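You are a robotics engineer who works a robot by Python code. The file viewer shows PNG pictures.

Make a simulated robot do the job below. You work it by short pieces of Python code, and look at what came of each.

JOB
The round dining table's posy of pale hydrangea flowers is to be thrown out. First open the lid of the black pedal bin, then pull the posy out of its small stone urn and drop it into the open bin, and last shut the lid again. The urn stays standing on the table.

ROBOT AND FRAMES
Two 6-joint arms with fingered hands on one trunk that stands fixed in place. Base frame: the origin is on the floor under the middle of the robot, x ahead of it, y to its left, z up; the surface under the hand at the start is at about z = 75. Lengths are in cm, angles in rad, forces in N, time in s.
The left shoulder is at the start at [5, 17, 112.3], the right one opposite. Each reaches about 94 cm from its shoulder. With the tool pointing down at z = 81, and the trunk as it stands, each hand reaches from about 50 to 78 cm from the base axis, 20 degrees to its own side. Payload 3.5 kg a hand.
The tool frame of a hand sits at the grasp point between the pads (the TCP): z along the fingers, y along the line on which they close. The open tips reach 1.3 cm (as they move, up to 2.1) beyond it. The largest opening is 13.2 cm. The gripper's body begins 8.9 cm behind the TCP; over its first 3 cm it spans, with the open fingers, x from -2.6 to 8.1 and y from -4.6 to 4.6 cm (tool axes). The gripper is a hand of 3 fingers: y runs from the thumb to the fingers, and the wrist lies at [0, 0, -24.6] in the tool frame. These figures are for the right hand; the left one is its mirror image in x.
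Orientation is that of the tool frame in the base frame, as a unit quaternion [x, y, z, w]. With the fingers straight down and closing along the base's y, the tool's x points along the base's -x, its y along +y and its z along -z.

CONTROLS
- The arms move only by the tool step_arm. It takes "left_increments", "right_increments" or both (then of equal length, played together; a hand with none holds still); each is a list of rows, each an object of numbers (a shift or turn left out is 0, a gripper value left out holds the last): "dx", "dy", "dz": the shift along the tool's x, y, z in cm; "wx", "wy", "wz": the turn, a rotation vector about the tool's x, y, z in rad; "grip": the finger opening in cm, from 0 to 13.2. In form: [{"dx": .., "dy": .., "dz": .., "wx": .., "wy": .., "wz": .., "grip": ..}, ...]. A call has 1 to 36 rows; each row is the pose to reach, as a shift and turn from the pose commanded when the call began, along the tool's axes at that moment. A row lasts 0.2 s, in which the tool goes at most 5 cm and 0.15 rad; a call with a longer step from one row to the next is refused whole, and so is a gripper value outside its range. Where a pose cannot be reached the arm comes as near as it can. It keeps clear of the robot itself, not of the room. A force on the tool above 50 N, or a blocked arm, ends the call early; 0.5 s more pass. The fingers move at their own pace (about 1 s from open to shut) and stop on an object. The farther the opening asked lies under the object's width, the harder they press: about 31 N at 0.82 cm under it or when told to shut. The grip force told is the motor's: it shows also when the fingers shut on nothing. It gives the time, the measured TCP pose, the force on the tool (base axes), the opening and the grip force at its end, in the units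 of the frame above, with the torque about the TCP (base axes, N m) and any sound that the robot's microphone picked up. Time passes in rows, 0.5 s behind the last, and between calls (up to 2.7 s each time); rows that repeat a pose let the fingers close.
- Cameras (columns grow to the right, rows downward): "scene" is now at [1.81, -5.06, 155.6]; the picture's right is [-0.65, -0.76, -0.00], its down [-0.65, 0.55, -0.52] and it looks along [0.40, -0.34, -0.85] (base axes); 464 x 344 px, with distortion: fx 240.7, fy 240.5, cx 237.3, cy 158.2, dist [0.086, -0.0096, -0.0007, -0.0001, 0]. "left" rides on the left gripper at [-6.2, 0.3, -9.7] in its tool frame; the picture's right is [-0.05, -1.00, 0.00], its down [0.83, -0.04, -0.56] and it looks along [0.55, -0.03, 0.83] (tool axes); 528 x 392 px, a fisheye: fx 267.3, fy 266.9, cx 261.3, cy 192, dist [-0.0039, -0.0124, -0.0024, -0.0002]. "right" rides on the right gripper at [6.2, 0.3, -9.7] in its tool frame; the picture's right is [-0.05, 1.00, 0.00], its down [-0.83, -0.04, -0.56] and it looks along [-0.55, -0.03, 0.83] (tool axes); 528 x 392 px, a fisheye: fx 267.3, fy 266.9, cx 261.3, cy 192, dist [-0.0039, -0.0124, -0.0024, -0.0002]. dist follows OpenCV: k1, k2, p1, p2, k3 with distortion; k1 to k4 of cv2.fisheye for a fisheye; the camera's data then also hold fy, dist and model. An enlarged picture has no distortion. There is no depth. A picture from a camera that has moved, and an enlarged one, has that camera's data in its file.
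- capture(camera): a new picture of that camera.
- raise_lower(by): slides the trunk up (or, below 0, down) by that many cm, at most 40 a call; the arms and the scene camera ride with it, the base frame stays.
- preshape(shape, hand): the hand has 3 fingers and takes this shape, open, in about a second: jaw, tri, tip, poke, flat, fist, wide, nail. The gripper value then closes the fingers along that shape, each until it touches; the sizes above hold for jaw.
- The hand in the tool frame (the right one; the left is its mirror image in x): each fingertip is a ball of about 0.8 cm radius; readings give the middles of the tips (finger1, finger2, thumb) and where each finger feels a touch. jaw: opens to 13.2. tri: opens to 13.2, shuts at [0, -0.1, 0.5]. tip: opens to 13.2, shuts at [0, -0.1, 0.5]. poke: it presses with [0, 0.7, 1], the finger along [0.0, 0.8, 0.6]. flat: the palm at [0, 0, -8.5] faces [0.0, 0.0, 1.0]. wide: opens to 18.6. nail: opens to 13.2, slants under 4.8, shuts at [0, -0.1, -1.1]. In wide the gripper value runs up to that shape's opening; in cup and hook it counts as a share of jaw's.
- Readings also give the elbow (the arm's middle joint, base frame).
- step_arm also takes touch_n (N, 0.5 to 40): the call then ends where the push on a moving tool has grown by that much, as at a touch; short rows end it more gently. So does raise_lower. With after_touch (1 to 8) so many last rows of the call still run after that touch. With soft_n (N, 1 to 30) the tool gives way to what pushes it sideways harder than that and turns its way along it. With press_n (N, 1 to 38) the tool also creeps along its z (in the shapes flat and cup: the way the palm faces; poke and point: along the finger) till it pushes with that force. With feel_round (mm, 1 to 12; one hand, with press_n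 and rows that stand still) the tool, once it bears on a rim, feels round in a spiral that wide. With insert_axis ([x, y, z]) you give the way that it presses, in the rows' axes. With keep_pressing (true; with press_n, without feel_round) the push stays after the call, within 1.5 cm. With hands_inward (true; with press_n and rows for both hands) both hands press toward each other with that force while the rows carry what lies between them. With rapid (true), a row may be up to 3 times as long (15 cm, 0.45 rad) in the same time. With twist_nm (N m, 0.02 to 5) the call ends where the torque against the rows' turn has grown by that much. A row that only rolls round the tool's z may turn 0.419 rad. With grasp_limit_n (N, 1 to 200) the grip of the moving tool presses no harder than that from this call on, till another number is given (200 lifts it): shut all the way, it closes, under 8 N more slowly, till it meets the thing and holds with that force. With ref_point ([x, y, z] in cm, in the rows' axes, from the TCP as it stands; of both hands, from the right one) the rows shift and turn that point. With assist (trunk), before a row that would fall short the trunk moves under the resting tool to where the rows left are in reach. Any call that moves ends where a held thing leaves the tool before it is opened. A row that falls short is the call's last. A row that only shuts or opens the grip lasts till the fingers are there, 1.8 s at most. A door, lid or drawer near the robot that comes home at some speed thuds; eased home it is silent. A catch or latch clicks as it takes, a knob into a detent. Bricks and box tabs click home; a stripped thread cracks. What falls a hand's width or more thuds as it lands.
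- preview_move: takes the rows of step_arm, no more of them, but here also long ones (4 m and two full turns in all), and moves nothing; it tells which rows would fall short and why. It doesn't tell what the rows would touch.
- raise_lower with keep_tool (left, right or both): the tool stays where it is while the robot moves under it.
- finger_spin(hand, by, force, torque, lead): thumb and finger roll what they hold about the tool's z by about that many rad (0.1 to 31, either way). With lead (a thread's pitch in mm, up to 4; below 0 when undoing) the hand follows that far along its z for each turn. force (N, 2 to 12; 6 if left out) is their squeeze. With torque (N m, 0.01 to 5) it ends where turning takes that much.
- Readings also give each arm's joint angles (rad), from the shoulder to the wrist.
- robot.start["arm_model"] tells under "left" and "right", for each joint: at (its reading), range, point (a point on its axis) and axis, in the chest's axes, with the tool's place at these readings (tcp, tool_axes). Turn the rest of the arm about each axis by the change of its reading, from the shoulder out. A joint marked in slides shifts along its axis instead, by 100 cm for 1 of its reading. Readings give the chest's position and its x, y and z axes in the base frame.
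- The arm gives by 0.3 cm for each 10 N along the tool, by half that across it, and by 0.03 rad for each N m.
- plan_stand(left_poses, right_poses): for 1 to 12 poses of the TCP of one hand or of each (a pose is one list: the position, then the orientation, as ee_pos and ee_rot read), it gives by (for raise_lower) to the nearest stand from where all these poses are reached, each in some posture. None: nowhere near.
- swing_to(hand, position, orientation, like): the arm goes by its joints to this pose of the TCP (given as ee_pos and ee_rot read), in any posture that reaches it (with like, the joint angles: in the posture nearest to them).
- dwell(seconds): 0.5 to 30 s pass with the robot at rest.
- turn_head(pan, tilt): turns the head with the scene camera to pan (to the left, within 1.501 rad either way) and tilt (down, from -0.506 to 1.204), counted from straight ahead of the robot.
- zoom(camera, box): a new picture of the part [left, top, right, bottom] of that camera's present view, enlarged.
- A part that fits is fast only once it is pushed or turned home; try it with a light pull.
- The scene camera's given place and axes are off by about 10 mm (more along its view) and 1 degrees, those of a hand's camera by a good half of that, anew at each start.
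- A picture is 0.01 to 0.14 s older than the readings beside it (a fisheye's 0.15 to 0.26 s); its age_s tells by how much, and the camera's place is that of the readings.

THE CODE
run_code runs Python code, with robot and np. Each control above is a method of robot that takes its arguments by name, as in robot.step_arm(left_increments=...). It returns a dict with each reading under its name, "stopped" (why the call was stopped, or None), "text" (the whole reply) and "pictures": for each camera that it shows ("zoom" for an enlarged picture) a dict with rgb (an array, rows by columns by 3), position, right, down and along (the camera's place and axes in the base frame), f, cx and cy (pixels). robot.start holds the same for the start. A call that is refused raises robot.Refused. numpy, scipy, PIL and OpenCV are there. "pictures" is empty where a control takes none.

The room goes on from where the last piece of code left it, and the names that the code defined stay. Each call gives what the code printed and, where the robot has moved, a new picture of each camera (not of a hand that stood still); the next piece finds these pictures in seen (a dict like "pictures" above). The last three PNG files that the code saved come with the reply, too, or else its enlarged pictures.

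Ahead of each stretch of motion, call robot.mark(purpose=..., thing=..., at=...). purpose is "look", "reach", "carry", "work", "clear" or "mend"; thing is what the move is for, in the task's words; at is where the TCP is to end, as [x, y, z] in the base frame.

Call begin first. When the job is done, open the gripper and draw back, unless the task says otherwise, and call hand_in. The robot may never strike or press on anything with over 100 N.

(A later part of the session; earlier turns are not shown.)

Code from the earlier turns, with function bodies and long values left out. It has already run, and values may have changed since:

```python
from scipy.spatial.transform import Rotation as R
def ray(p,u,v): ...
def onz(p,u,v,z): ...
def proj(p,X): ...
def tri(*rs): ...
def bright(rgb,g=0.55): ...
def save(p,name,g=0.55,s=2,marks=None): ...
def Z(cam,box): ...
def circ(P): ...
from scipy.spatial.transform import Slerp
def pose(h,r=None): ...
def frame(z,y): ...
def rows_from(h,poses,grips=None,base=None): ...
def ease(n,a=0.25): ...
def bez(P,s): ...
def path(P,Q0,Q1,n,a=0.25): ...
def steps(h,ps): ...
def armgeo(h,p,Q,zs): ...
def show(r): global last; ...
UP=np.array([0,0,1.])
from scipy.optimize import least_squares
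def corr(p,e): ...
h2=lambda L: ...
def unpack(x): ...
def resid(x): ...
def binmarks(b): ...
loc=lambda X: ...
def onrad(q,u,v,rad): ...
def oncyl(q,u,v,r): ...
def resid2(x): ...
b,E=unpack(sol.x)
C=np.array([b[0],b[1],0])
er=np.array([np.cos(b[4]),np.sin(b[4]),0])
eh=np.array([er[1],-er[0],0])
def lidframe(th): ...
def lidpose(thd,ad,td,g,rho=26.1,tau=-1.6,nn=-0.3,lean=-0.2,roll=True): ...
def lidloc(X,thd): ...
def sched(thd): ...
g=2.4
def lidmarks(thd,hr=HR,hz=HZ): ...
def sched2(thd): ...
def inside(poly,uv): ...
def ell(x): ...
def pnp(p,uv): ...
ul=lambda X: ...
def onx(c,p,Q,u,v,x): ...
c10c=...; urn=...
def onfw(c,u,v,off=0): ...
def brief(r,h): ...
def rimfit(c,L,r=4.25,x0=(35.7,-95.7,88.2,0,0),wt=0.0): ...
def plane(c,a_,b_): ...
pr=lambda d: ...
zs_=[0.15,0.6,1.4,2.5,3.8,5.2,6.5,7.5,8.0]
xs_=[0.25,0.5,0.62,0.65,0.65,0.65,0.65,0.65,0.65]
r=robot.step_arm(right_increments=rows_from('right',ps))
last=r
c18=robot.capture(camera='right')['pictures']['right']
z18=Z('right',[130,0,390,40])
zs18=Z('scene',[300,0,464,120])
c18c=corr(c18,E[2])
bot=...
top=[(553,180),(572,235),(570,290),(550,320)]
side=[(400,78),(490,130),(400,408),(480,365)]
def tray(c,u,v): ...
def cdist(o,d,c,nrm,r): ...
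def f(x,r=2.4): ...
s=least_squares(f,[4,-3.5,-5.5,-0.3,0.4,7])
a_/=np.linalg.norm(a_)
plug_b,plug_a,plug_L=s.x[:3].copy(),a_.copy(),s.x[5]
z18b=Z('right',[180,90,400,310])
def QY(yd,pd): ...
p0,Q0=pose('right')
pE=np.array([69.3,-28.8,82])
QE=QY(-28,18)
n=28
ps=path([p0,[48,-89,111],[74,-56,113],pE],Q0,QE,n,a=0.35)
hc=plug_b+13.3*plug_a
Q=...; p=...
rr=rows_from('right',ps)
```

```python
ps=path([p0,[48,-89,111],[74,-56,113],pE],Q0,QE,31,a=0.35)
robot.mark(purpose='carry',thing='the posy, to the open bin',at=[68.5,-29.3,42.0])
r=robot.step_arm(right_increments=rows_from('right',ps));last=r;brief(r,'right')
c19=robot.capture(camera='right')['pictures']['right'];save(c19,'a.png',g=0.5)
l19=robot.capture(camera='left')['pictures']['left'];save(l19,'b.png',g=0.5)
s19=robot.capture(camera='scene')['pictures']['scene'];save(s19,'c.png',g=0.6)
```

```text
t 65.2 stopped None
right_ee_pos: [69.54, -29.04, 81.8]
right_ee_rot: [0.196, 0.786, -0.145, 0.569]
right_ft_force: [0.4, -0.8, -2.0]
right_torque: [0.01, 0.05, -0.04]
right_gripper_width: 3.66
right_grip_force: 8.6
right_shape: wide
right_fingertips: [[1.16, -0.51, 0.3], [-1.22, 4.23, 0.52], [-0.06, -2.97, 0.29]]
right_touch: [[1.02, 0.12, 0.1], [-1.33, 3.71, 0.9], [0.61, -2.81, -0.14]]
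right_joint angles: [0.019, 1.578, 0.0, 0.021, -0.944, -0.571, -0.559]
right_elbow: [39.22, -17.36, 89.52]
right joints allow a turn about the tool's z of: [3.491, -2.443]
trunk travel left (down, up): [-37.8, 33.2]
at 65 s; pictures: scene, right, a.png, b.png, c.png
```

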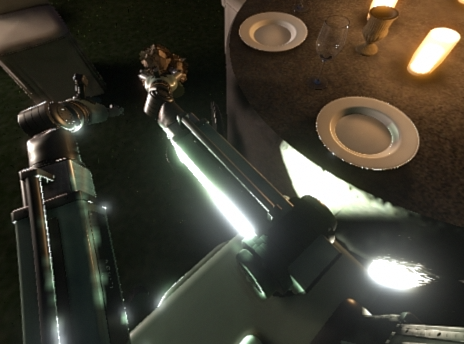

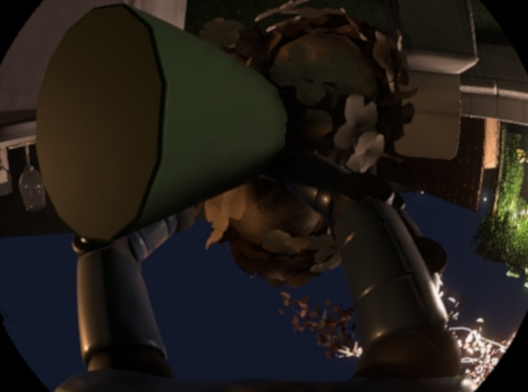

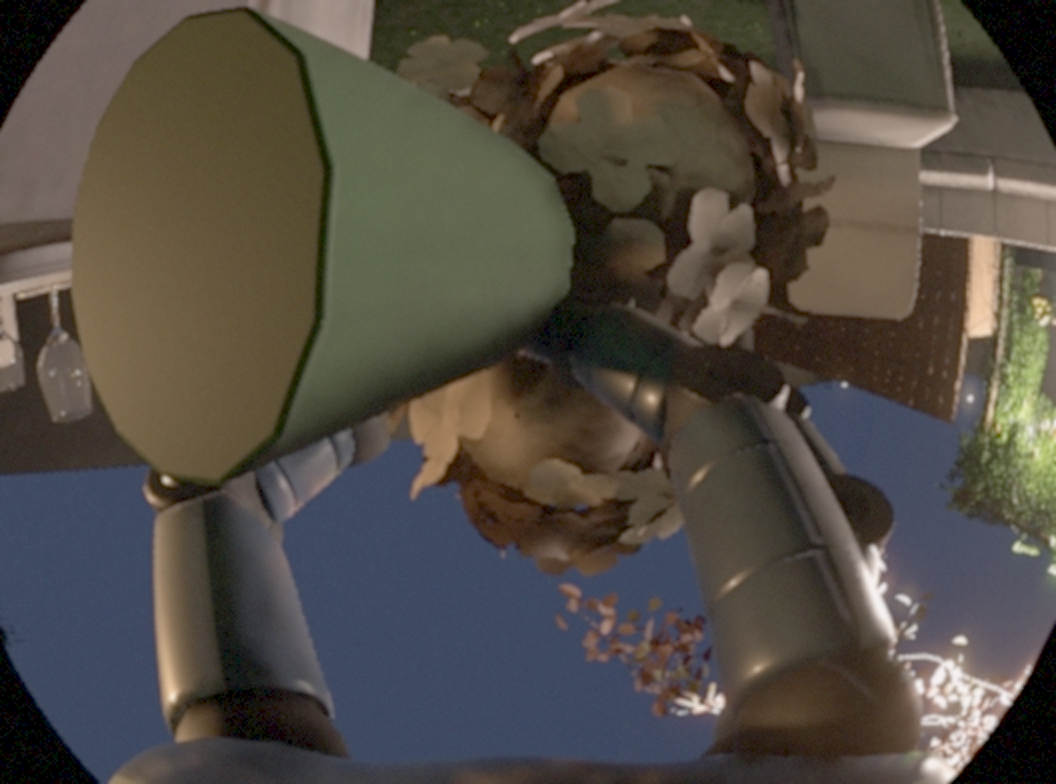

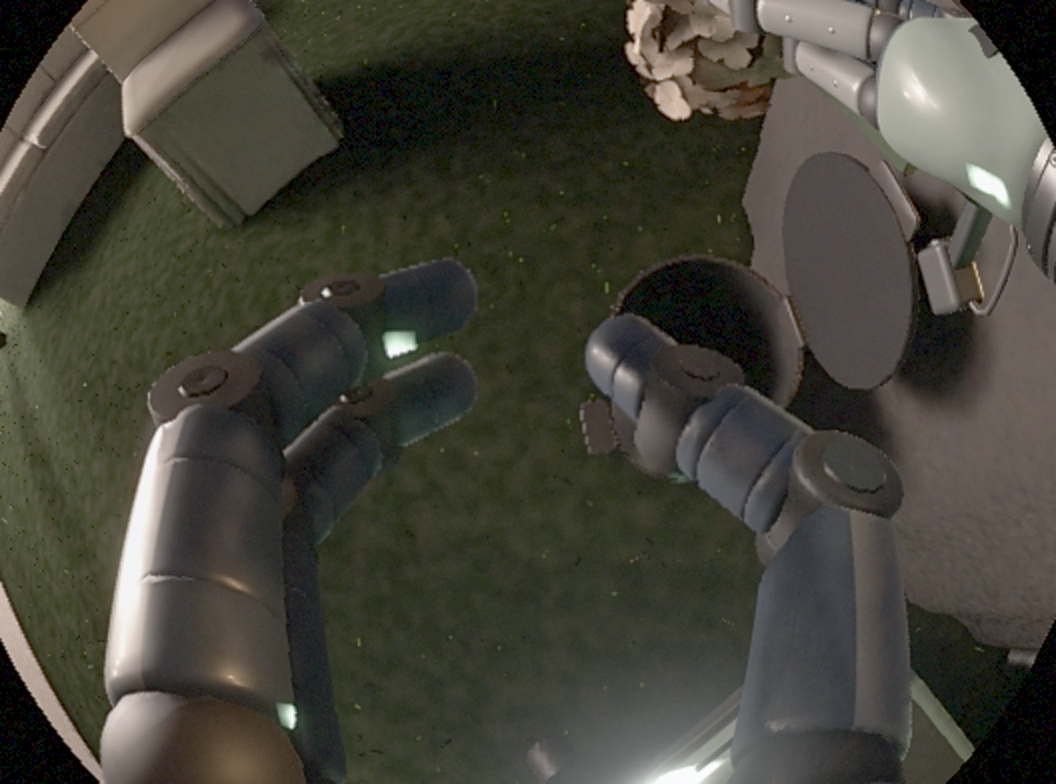

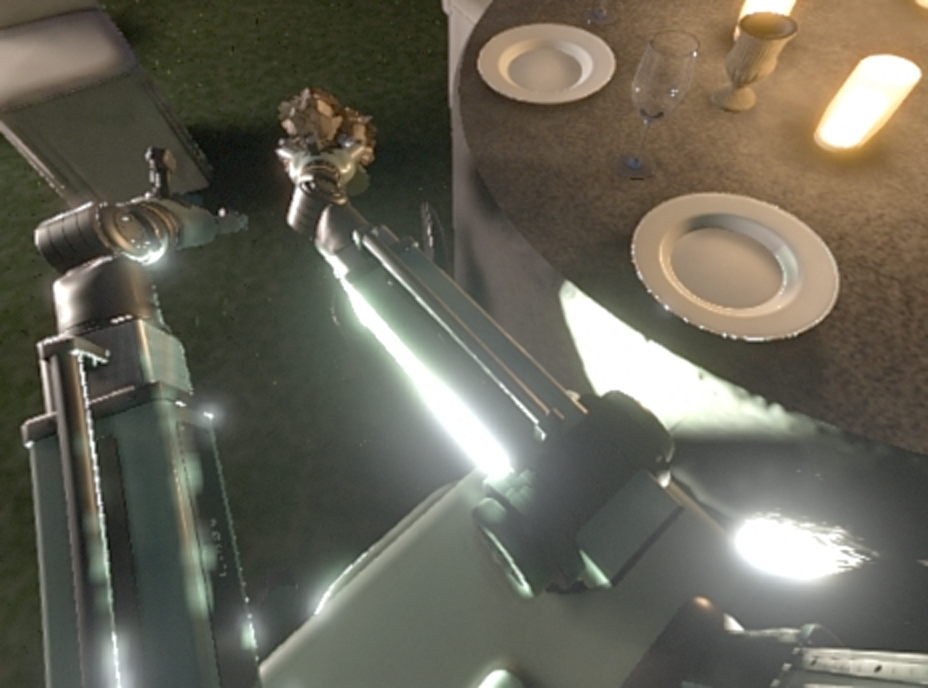

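```python
p0,Q0=pose('right');QD=QY(-28,47)
pD=C-1.4*eh+0.7*er+57.0*UP
ps=path([p0,(p0+pD)/2+[0.3,0,0],pD],Q0,QD,13,a=0.4)
for p,Q in ps[::3]: print(loc(p+Q.apply(hc)),loc(p+Q.apply(plug_b)),armgeo('right',p,Q,89.15))
rr=rows_from('right',ps);pv=robot.preview_move(right_increments=rr)['text'];print(pv,steps('right',ps))
if pv.startswith('every row is in reach'):
    robot.mark(purpose='carry',thing='the posy, into the open bin',at=[round(float(pD[0]),1),round(float(pD[1]),1),40.5])
    r=robot.step_arm(right_increments=rr);last=r;brief(r,'right')
    if r['stopped'] is None and r['right_gripper_width']>2.5 and r['right_grip_force']>4:
        r=robot.raise_lower(by=-16.5);last=r;brief(r,'right')
    l20=robot.capture(camera='left')['pictures']['left'];save(l20,'b.png',g=0.5)
    zl20=Z('left',[280,10,500,230]);save(corr(zl20,E[1]),'a.png',g=0.5,marks=lidmarks(93))
```

```text
[ 1.31  3.97 79.33] [-3.21 -8.53 78.63] {'w': array([ 49. , -18. ,  89.4]), 'L': np.float64(44.0), 'pitch': 0, 'yaw': -1, 'bend': 32, 'tab': np.float64(26.3)}
[ 1.39  3.84 74.24] [-3.13 -8.66 74.72] {'w': array([ 49.8, -18.4,  86.9]), 'L': np.float64(44.9), 'pitch': -3, 'yaw': -2, 'bend': 33, 'tab': np.float64(26.1)}
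[ 1.48  3.34 64.11] [-3.04 -8.85 66.94] {'w': array([ 51.9, -19.4,  81.7]), 'L': np.float64(47.6), 'pitch': -9, 'yaw': -3, 'bend': 34, 'tab': np.float64(25.7)}
[ 1.48  2.62 54.95] [-3.02 -8.9  59.84] {'w': array([ 54.3, -20.7,  76.6]), 'L': np.float64(51.0), 'pitch': -14, 'yaw': -4, 'bend': 36, 'tab': np.float64(25.2)}
[ 1.46  2.36 52.34] [-3.03 -8.9  57.8 ] {'w': array([ 55. , -21.1,  75. ]), 'L': np.float64(52.1), 'pitch': -16, 'yaw': -5, 'bend': 37, 'tab': np.float64(25.0)}
every row is in reach
right fingertips at the last pose, as now bent (base frame): [[69.1, -29.0, 55.9], [73.0, -25.7, 57.4], [68.7, -31.6, 56.7]] (np.float64(3.12), 0.063)
t 68.2 stopped None
right_ee_pos: [69.85, -28.99, 56.79]
right_ee_rot: [0.227, 0.902, -0.088, 0.357]
right_ft_force: [-0.2, -0.4, -1.7]
right_torque: [0.04, 0.03, 0.02]
right_gripper_width: 3.64
right_grip_force: 9.3
right_shape: wide
right_fingertips: [[1.16, -0.51, 0.3], [-1.22, 4.23, 0.52], [-0.06, -2.97, 0.29]]
right_touch: [[1.03, 0.08, -0.05], [-1.44, 3.7, 0.9], [0.61, -2.75, -0.15]]
right_joint angles: [0.08, 1.295, 0.0, 0.101, -0.471, -0.639, -0.873]
right_elbow: [45.37, -20.17, 77.81]
right joints allow a turn about the tool's z of: [3.84, -2.094]
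trunk travel left (down, up): [-37.8, 33.2]
t 71.0 stopped None
right_ee_pos: [69.96, -28.93, 40.39]
right_ee_rot: [0.227, 0.902, -0.087, 0.356]
right_ft_force: [1.1, -0.1, -0.8]
right_torque: [0.03, 0.02, -0.01]
right_gripper_width: 3.63
right_grip_force: 9.2
right_shape: wide
right_fingertips: [[1.16, -0.51, 0.3], [-1.22, 4.23, 0.52], [-0.06, -2.97, 0.29]]
right_touch: [[0.94, 0.13, 0.03], [-1.4, 3.63, 0.96], [0.55, -2.86, -0.14]]
right_joint angles: [0.08, 1.292, 0.0, 0.103, -0.471, -0.637, -0.873]
right_elbow: [45.39, -19.93, 61.24]
trunk travel left (down, up): [-21.3, 49.7]
at 71 s; pictures: scene, right, left, b.png, a.png
```

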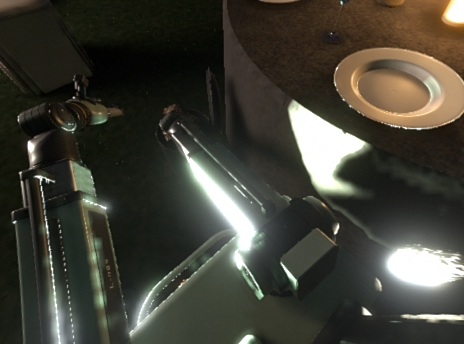

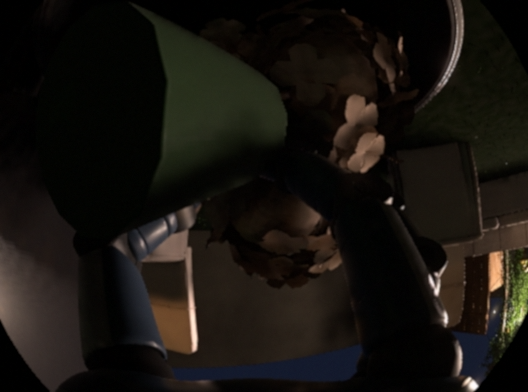

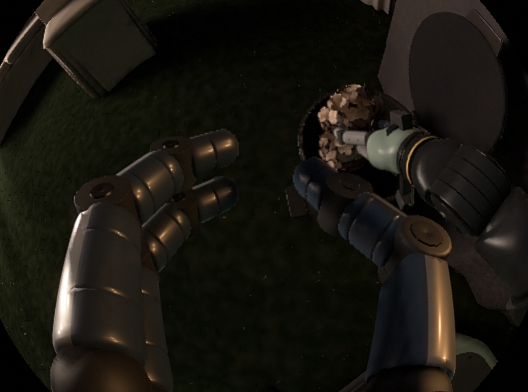

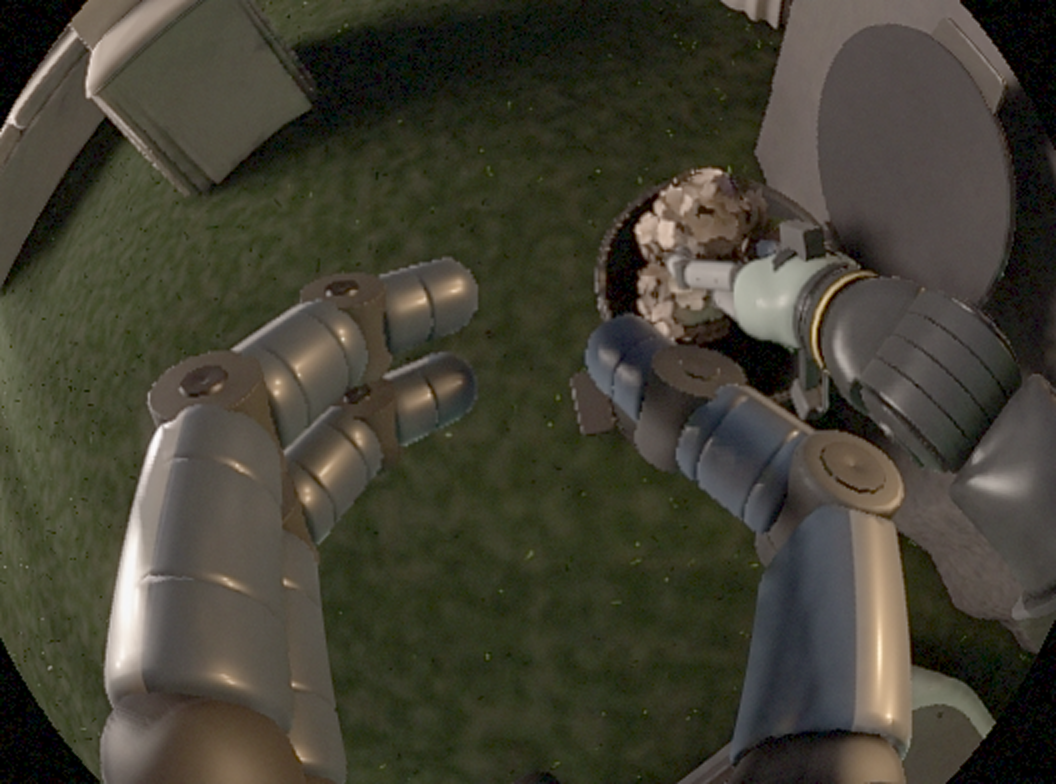

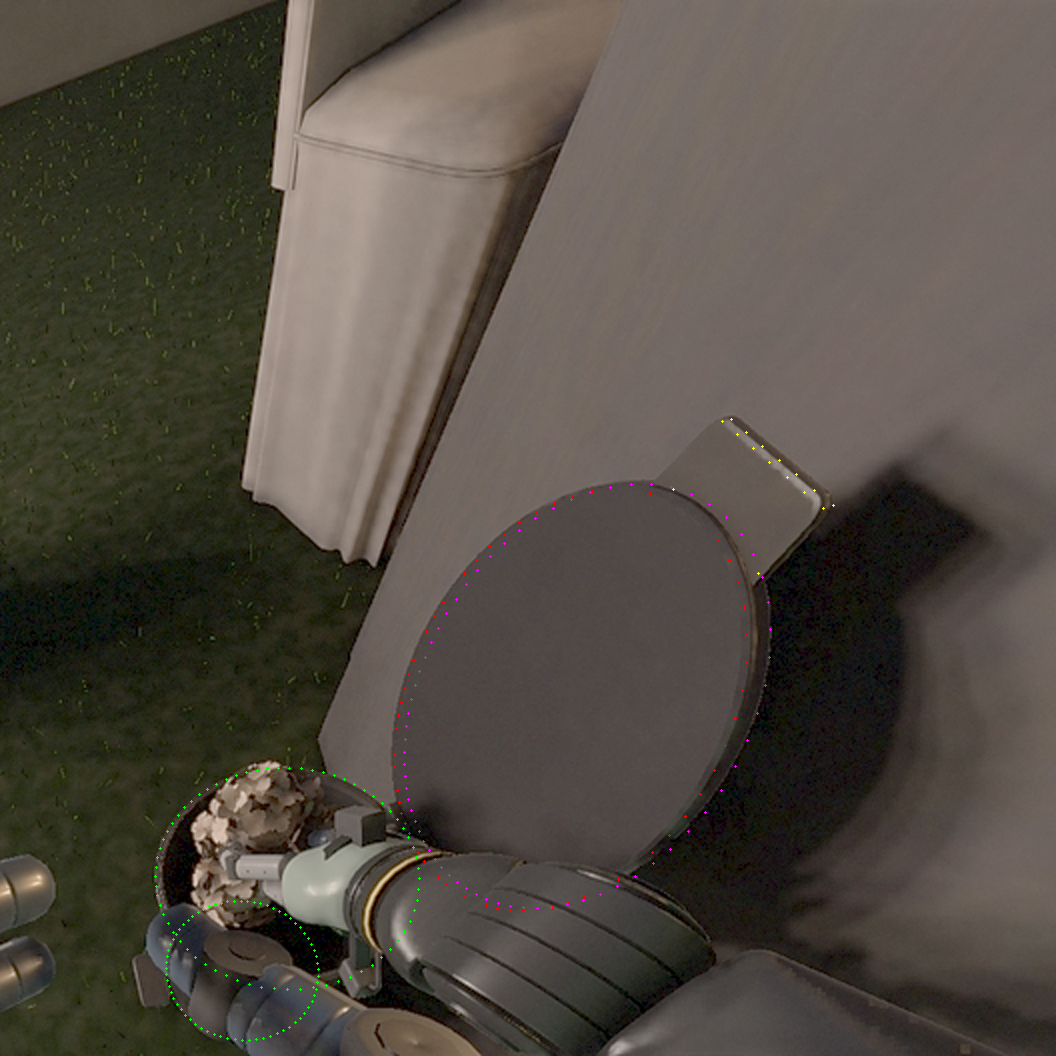

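```python
robot.mark(purpose='clear',thing='the posy, dropped into the bin',at=[70.0,-28.9,40.4])
r=robot.step_arm(right_increments=[{'grip':16},{'grip':16}]);last=r;brief(r,'right')
c21=robot.capture(camera='right')['pictures']['right'];save(c21,'b.png',g=0.45)
zl21=Z('left',[285,70,435,220]);save(corr(zl21,E[1]),'a.png',g=0.4,marks=lidmarks(93))
```

```text
t 72.7 stopped None
right_ee_pos: [69.96, -28.94, 40.34]
right_ee_rot: [0.227, 0.902, -0.087, 0.358]
right_ft_force: [-0.7, -0.1, -0.1]
right_mean force: [-0.24, -0.17, -0.63]
right_torque: [-0.01, 0.0, 0.02]
right_gripper_width: 16.12
right_grip_force: 0.0
right_shape: wide
right_fingertips: [[1.24, 8.75, -0.38], [-1.22, 8.77, -0.41], [0.02, -8.92, -0.47]]
right_joint angles: [0.08, 1.292, 0.0, 0.103, -0.473, -0.635, -0.871]
right_elbow: [45.52, -20.3, 61.13]
right joints allow a turn about the tool's z of: [3.84, -2.094]
trunk travel left (down, up): [-21.3, 49.7]
heard: thud
at 73 s; pictures: scene, right, b.png, a.png
```

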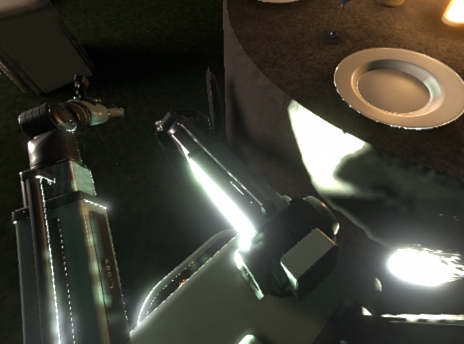

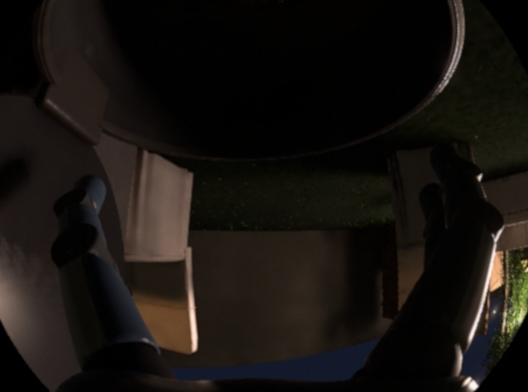

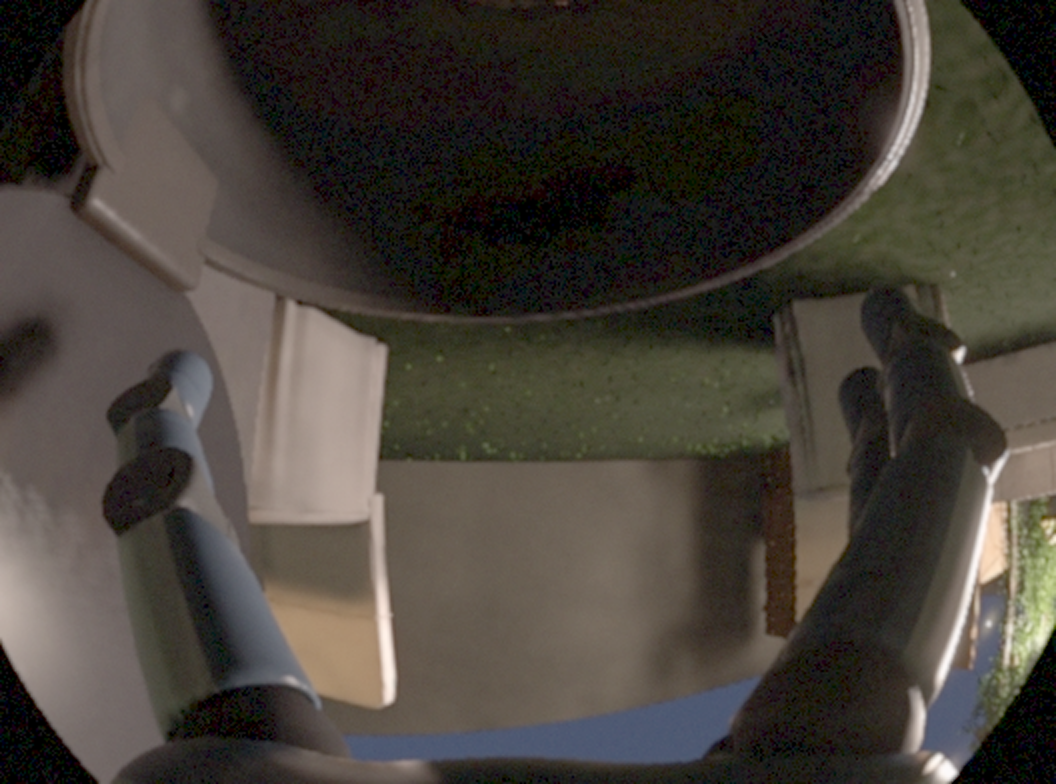

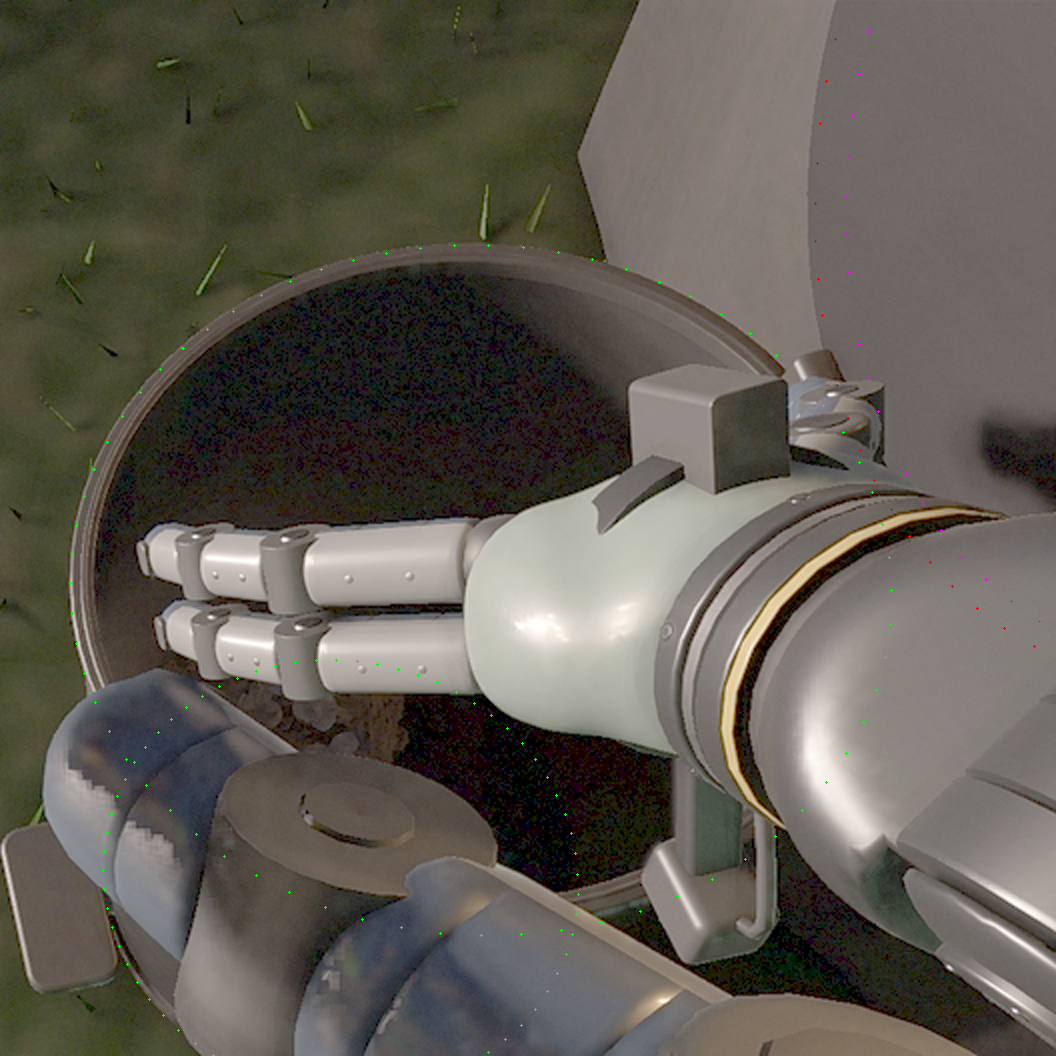

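```python
ZS=72.65
def schedc(thd): return sched2(thd) if thd>=70 else sched(max(thd,0))
pr0,Qr0=pose('right');pl0,Ql0=pose('left')
pRp=np.array([46.5,-21,26.5]);QRp=QY(-22,80)
nR=14;ssR=ease(nR,0.35)
pp=path([pr0,[56,-24.5,44],[47.5,-21.5,41],pRp],Qr0,QRp,nR,a=0.35)
sl=Slerp([0,1],R.concatenate([Qr0,QRp]));psR=[(p,sl(min(1,np.sin(min(1,s_/0.7)*np.pi/2)))) for (p,_),s_ in zip(pp,ssR)]
pc,Qc=lidpose(93,*schedc(93),g,rho=26.1,lean=0.1);r93,n93=lidframe(np.radians(93))
nL=15
psL=path([pl0,pl0+[-1,-14,2],pc+8*r93-3*eh,pc],Ql0,Qc,nL,a=0.4)
lead=8
FR=psR+[psR[-1]]*(lead+nL-nR);FLp=[(pl0,Ql0)]*lead+psL
def caps(h,p,Q):
    s=np.array([5,17 if h=='left' else -17,ZS]);w=p-24.6*Q.apply([0,0,1]);z_=Q.apply([0,0,1])
    return np.array([s+(w-s)*k for k in np.linspace(0.3,1,12)]+[w+z_*k for k in np.linspace(-9,22,12)])
for i,((pa,Qa),(pb_,Qb)) in enumerate(zip(FR,FLp)):
    A_,B_=caps('right',pa,Qa),caps('left',pb_,Qb)
    tipsL=pb_+Qb.apply(np.array(last['left_fingertips']));tipsR=pa+Qa.apply([[1.2,8.8,0],[0,-8.9,0]])
    print(i,round(np.min(np.linalg.norm(A_[:,None]-B_[None],axis=2)),1),'R L',armgeo('right',pa,Qa,ZS)['L'],[(round(float(np.linalg.norm((x-C)[:2])),1),round(float(x[2]),1)) for x in tipsR],'Ltips',[lidloc(x,93.3).round(1).tolist() for x in tipsL[[0,2]]],armgeo('left',pb_,Qb,ZS)['L'])
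rr=rows_from('right',FR);rl=rows_from('left',FLp)
print(robot.preview_move(left_increments=rl,right_increments=rr)['text'],steps('right',FR),steps('left',FLp))
```

```text
0 17.8 R L 52.1 [(9.9, 39.6), (8.2, 40.4)] Ltips [[32.5, -15.4, -31.9], [30.8, -17.1, -28.2]] 46.4
1 17.8 R L 51.6 [(10.0, 39.9), (8.6, 40.6)] Ltips [[32.5, -15.4, -31.9], [30.8, -17.1, -28.2]] 46.4
2 17.8 R L 50.6 [(10.5, 40.3), (9.5, 41.0)] Ltips [[32.5, -15.4, -31.9], [30.8, -17.1, -28.2]] 46.4
3 18.1 R L 49.4 [(12.0, 40.9), (11.3, 41.5)] Ltips [[32.5, -15.4, -31.9], [30.8, -17.1, -28.2]] 46.4
4 18.7 R L 48.0 [(14.6, 41.2), (14.0, 41.8)] Ltips [[32.5, -15.4, -31.9], [30.8, -17.1, -28.2]] 46.4
5 19.4 R L 46.5 [(17.7, 41.1), (17.0, 41.6)] Ltips [[32.5, -15.4, -31.9], [30.8, -17.1, -28.2]] 46.4
6 20.1 R L 44.8 [(20.8, 40.2), (20.1, 40.6)] Ltips [[32.5, -15.4, -31.9], [30.8, -17.1, -28.2]] 46.4
7 20.9 R L 43.2 [(23.7, 38.4), (22.9, 38.6)] Ltips [[32.5, -15.4, -31.9], [30.8, -17.1, -28.2]] 46.4
8 21.9 R L 42.0 [(25.9, 35.5), (25.1, 35.7)] Ltips [[32.5, -15.3, -31.8], [30.9, -17.0, -28.0]] 46.5
9 22.9 R L 41.8 [(27.3, 32.3), (26.5, 32.5)] Ltips [[32.7, -14.9, -31.1], [31.0, -16.7, -27.4]] 46.7
10 23.4 R L 42.4 [(27.9, 29.4), (27.1, 29.6)] Ltips [[33.0, -14.2, -29.6], [31.3, -16.0, -25.9]] 47.2
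11 23.4 R L 43.1 [(28.2, 27.4), (27.4, 27.7)] Ltips [[33.4, -13.1, -27.2], [31.7, -15.0, -23.6]] 48.1
12 22.7 R L 43.4 [(28.3, 26.5), (27.5, 26.7)] Ltips [[33.8, -11.7, -24.0], [32.1, -13.7, -20.4]] 49.3
13 21.9 R L 43.5 [(28.3, 26.3), (27.5, 26.5)] Ltips [[34.2, -10.1, -20.2], [32.5, -12.3, -16.7]] 50.8
14 21.3 R L 43.5 [(28.3, 26.3), (27.5, 26.5)] Ltips [[34.4, -8.6, -16.3], [32.6, -10.9, -12.9]] 52.4
15 21.2 R L 43.5 [(28.3, 26.3), (27.5, 26.5)] Ltips [[34.3, -7.1, -12.3], [32.6, -9.5, -9.1]] 54.2
16 21.4 R L 43.5 [(28.3, 26.3), (27.5, 26.5)] Ltips [[34.0, -5.6, -8.4], [32.2, -8.1, -5.3]] 56.2
17 20.9 R L 43.5 [(28.3, 26.3), (27.5, 26.5)] Ltips [[33.2, -4.0, -4.7], [31.4, -6.7, -1.7]] 58.2
18 19.5 R L 43.5 [(28.3, 26.3), (27.5, 26.5)] Ltips [[31.9, -2.6, -1.8], [30.1, -5.4, 1.2]] 60.0
19 18.2 R L 43.5 [(28.3, 26.3), (27.5, 26.5)] Ltips [[30.2, -1.5, -0.0], [28.4, -4.3, 2.8]] 61.3
20 17.1 R L 43.5 [(28.3, 26.3), (27.5, 26.5)] Ltips [[28.9, -0.8, 0.5], [27.1, -3.7, 3.4]] 62.0
21 16.5 R L 43.5 [(28.3, 26.3), (27.5, 26.5)] Ltips [[28.2, -0.5, 0.6], [26.4, -3.4, 3.5]] 62.2
22 16.3 R L 43.5 [(28.3, 26.3), (27.5, 26.5)] Ltips [[28.0, -0.4, 0.7], [26.2, -3.3, 3.5]] 62.3
right hand would fall short: row 9, 10 (row 9: joint 3 at its end (1 is at the shoulder); short by 0.7 cm and 0.0 rad; another posture of the arm reaches the last pose; with assist the robot looks for a place from which the rows are in reach)
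left fingertips at the last pose, as now bent (base frame): [[62.4, -42.8, 62.2], [62.2, -41.2, 60.4], [58.7, -43.7, 60.3]]
right fingertips at the last pose, as now bent (base frame): [[48.6, -12.4, 26.8], [50.8, -13.3, 27.2], [43.0, -29.2, 27.1]] (np.float64(3.69), 0.121) (np.float64(4.12), 0.04)
at 73 s; pictures: scene
```

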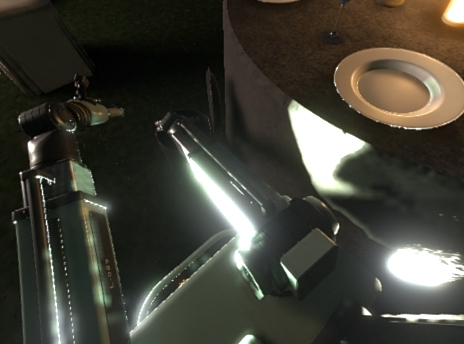

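```python
pRp=np.array([47,-21,24.5]);QRp=QY(-22,81)
pp=path([pr0,[57,-24.5,44],[49.5,-21.8,41],pRp],Qr0,QRp,nR,a=0.35)
sl=Slerp([0,1],R.concatenate([Qr0,QRp]));psR=[(p,sl(min(1,np.sin(min(1,s_/0.7)*np.pi/2)))) for (p,_),s_ in zip(pp,ssR)]
def closepose(thd): return lidpose(thd,*schedc(thd),g,rho=26.1,tau=float(np.interp(thd,[0,93],[-1.6,0.0])),lean=0.1)
pc,Qc=closepose(93)
psL=path([pl0,pl0+[-1,-14,2],pc+8*r93-3*eh,pc],Ql0,Qc,nL,a=0.4)
FR=psR+[psR[-1]]*(lead+nL-nR);FLp=[(pl0,Ql0)]*lead+psL
print([armgeo('right',*q,ZS)['L'] for q in psR],min(np.min(np.linalg.norm(caps('right',*a1)[:,None]-caps('left',*b1)[None],axis=2)) for a1,b1 in zip(FR,FLp)))
rr=rows_from('right',FR);rl=rows_from('left',FLp)
pv=robot.preview_move(left_increments=rl,right_increments=rr)['text'];print(pv,steps('right',FR),steps('left',FLp))
if pv.startswith('every row is in reach'):
    robot.mark(purpose='reach',thing="the pedal bin's lid, to shut it",at=[round(float(x),1) for x in pc])
    r=robot.step_arm(left_increments=rl,right_increments=rr);last=r;brief(r,'left');print(r['right_ee_pos'],r['right_ft_force'])
    zl22=Z('left',[130,60,420,360]);save(corr(zl22,E[1]),'a.png',g=0.4,marks=lidmarks(93))
```

```text
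[np.float64(52.1), np.float64(51.6), np.float64(50.6), np.float64(49.4), np.float64(48.1), np.float64(46.7), np.float64(45.3), np.float64(44.2), np.float64(43.6), np.float64(43.7), np.float64(44.3), np.float64(44.9), np.float64(45.2), np.float64(45.3)] 17.69768985852629
every row is in reach
left fingertips at the last pose, as now bent (base frame): [[63.8, -43.6, 62.2], [63.5, -42.0, 60.4], [60.0, -44.5, 60.3]]
right fingertips at the last pose, as now bent (base frame): [[49.1, -12.4, 24.8], [51.3, -13.3, 25.1], [43.5, -29.2, 25.1]] (np.float64(3.75), 0.124) (np.float64(4.19), 0.04)
t 77.7 stopped None
left_ee_pos: [61.69, -43.27, 61.54]
left_ee_rot: [0.523, 0.733, -0.122, 0.417]
left_ft_force: [-1.1, -1.0, 9.6]
left_torque: [-0.03, -0.2, 0.01]
left_gripper_width: 2.41
left_grip_force: 0.0
left_shape: jaw
left_fingertips: [[-1.18, 1.89, 0.41], [1.2, 2.01, 0.53], [0.06, -2.12, 0.43]]
left_touch: [[-0.69, 1.91, 1.28], [0.82, 1.5, 0.77], -]
left_joint angles: [-0.789, 1.634, 0.0, 0.216, 0.134, -0.742, 1.066]
left_elbow: [42.91, -21.18, 76.28]
left joints allow a turn about the tool's z of: [4.014, -1.92]
trunk travel left (down, up): [-21.3, 49.7]
[47.0, -20.92, 24.71] [-0.1, 0.5, -0.6]
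at 78 s; pictures: scene, right, left, a.png
```

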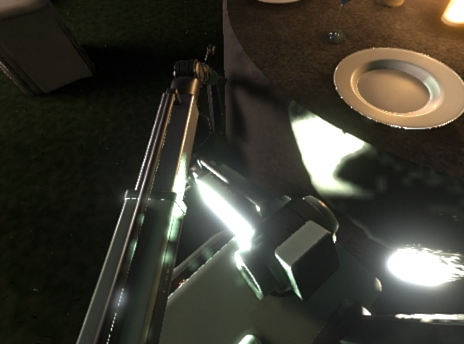

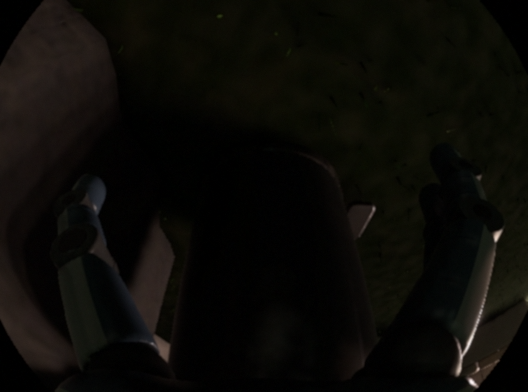

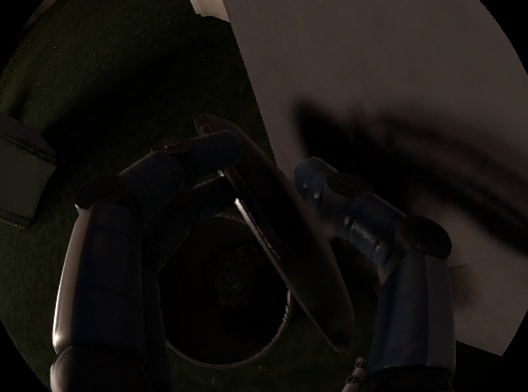

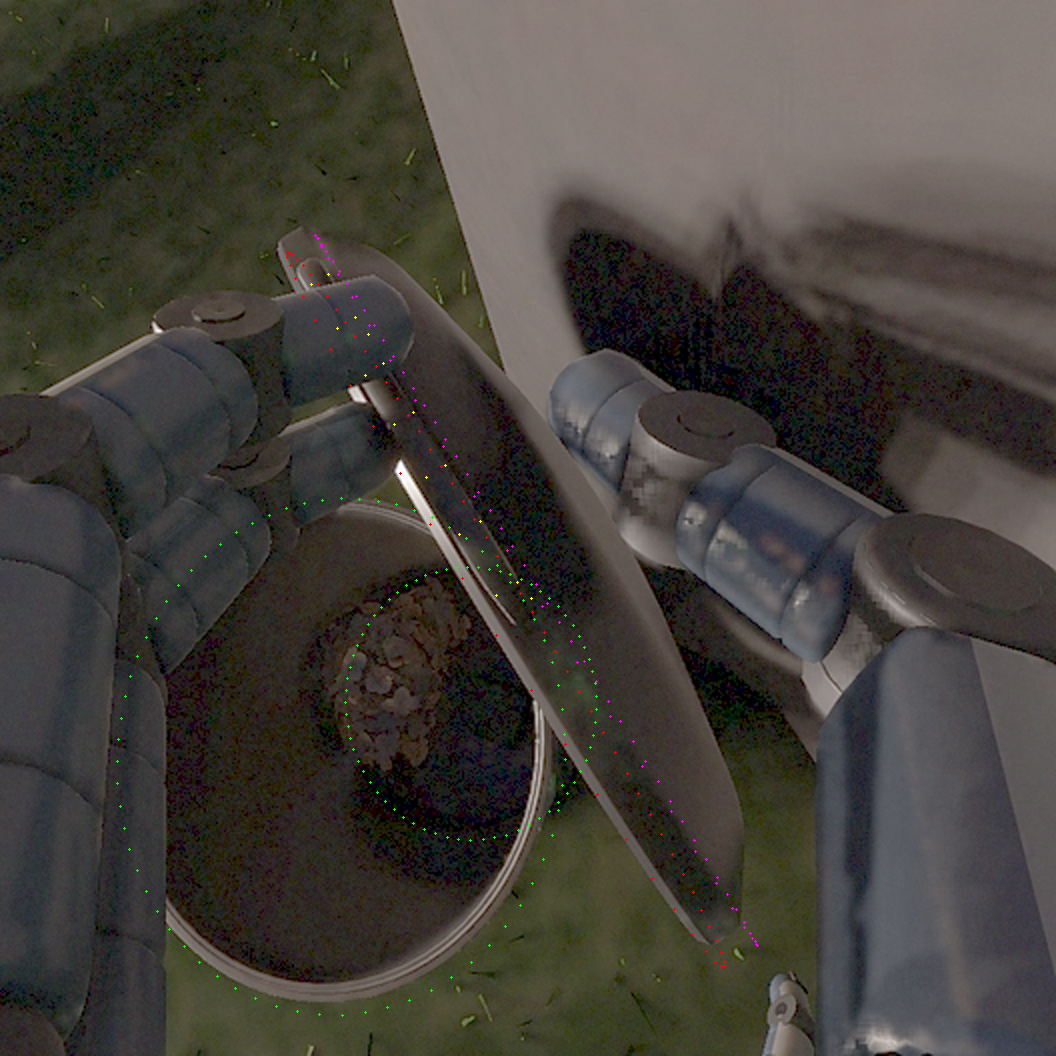

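```python
n=22
tt=np.linspace(0,1,2001);v=np.minimum(1,np.minimum(tt/0.25,(1-tt)/0.45));v=v*v*(3-2*v)+0.05;ss=np.cumsum(v);ss=(ss-ss[0])/(ss[-1]-ss[0])
ths=93-(93+1.6)*np.interp(np.arange(1,n+1)/n,tt,ss)
ps=[lidpose(th,*schedc(th),g,rho=float(np.interp(th,[0,15,80,88,93],[26.1,26.15,26.2,26.45,26.45])),tau=float(np.interp(th,[0,93],[-1.6,0.0])),lean=0.1) for th in ths]
print(ths.round(1))
rl=rows_from('left',ps,base=(pc,Qc));pv=robot.preview_move(left_increments=rl)['text'];print(pv,steps('left',ps))
if pv.startswith('every row is in reach'):
    robot.mark(purpose='work',thing="shut the pedal bin's lid",at=[round(float(x),1) for x in ps[-1][0]])
    r=robot.step_arm(left_increments=rl);last=r;brief(r,'left');print(ps[-1][0])
    zl23=Z('left',[170,100,370,300]);save(corr(zl23,E[1]),'a.png',g=0.5,marks=lidmarks(0))
    zs23=Z('scene',[110,95,230,195]);save(corr(zs23,E[0]),'b.png',g=0.5,marks=lidmarks(0))
```

```text
[92.5 91.  88.1 83.5 77.6 71.2 64.7 58.3 51.8 45.4 38.9 32.5 26.1 20.
 14.4  9.7  5.8  2.8  0.7 -0.5 -1.2 -1.6]
every row is in reach
left fingertips at the last pose, as now bent (base frame): [[78.2, -16.6, 33.7], [76.1, -17.9, 33.4], [77.5, -18.4, 37.4]] (np.float64(3.04), 0.133)
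t 82.5 stopped None
left_ee_pos: [77.08, -17.48, 35.59]
left_ee_rot: [-0.189, 0.785, -0.559, 0.192]
left_ft_force: [0.5, 0.0, -0.2]
left_torque: [0.02, 0.0, 0.01]
left_gripper_width: 2.42
left_grip_force: 0.1
left_shape: jaw
left_fingertips: [[-1.16, 2.03, 0.46], [1.2, 2.01, 0.53], [0.06, -2.12, 0.43]]
left_joint angles: [-0.241, 1.117, 0.0, 0.262, 1.62, -0.723, 1.131]
left_elbow: [55.54, 4.55, 47.4]
left joints allow a turn about the tool's z of: [4.014, -1.745]
trunk travel left (down, up): [-21.3, 49.7]
heard: thud
[ 77.16 -17.48  35.62]
at 83 s; pictures: scene, left, a.png, b.png
```

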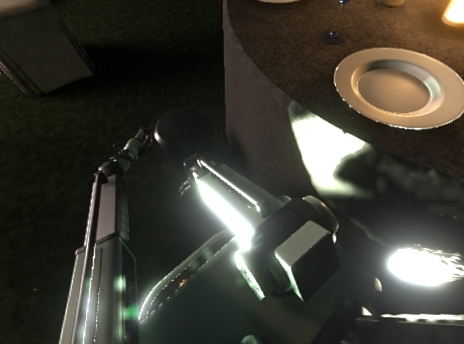

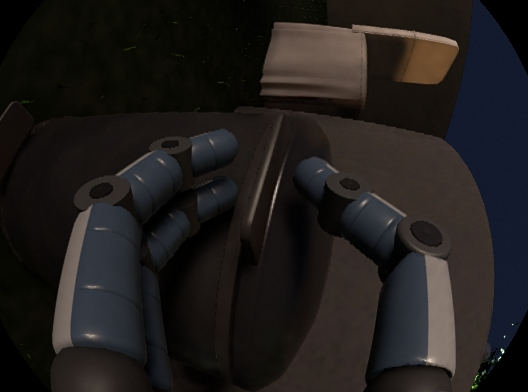

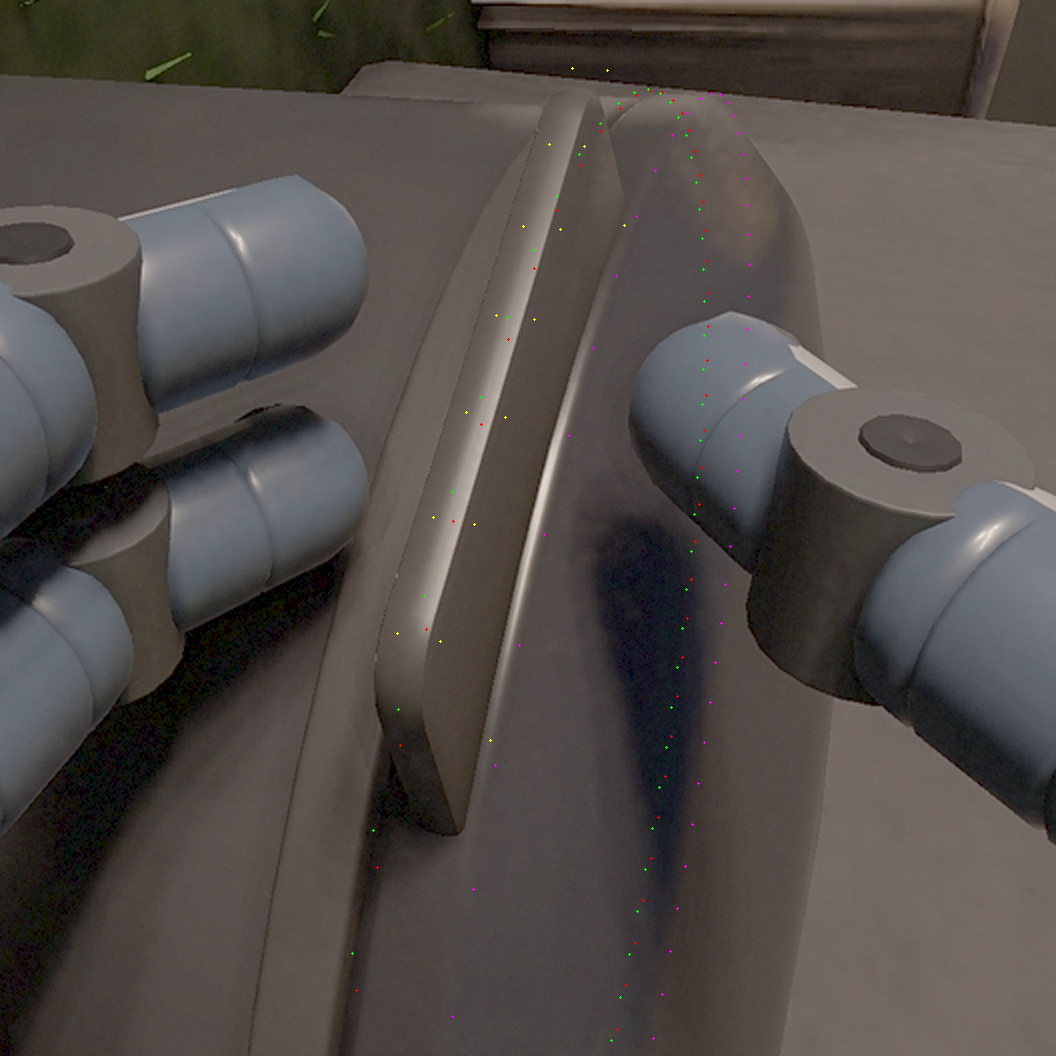

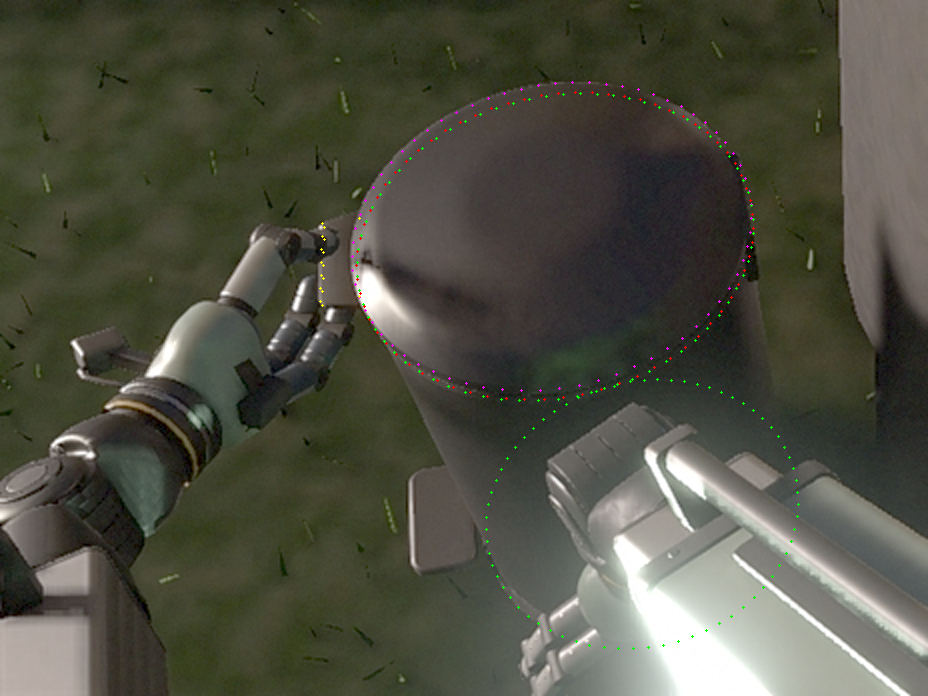

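```python
p0,Q0=pose('left');zd=Q0.apply([0,0,1]);zd[2]=0;zd/=np.linalg.norm(zd)
pF=p0-17*zd+[0,0,9];n=9
ps=path([p0,p0-8*zd,pF],Q0,Q0,n,a=0.4);gs=np.interp(np.arange(n),[0,1,n-1],[2.8,3.5,13.2])
rl=rows_from('left',ps,gs);pv=robot.preview_move(left_increments=rl)['text'];print(pv,steps('left',ps))
if pv.startswith('every row is in reach'):
    robot.mark(purpose='clear',thing="the pedal bin's lid",at=[round(float(x),1) for x in pF])
    r=robot.step_arm(left_increments=rl);last=r;brief(r,'left')
    zl24=Z('left',[60,30,360,330]);save(corr(zl24,E[1]),'a.png',g=0.5,marks=lidmarks(0)[:3])
    zs24=Z('scene',[290,0,464,130]);save(corr(zs24,E[0]),'b.png',g=0.6,marks=urn+[([[35.7,-95.3,76.3],[36,-68.7,76]],(255,0,0))])
```

```text
every row is in reach
left fingertips at the last pose, as now bent (base frame): [[69.1, -2.3, 42.5], [67.0, -3.5, 42.3], [68.4, -4.1, 46.4]] (np.float64(3.58), 0.0)
t 84.9 stopped None
left_ee_pos: [68.03, -3.08, 44.38]
left_ee_rot: [-0.19, 0.783, -0.561, 0.19]
left_ft_force: [0.1, 0.6, -0.3]
left_torque: [0.01, 0.01, -0.02]
left_gripper_width: 13.12
left_grip_force: 0.2
left_shape: jaw
left_fingertips: [[-1.13, 7.42, 0.5], [1.22, 7.46, 0.46], [0.04, -7.4, 0.34]]
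left_joint angles: [-0.003, 1.176, 0.0, 0.126, 1.473, -0.941, 1.208]
left_elbow: [46.24, 16.95, 55.68]
left joints allow a turn about the tool's z of: [4.189, -1.745]
trunk travel left (down, up): [-21.3, 49.7]
at 85 s; pictures: scene, left, a.png, b.png
```

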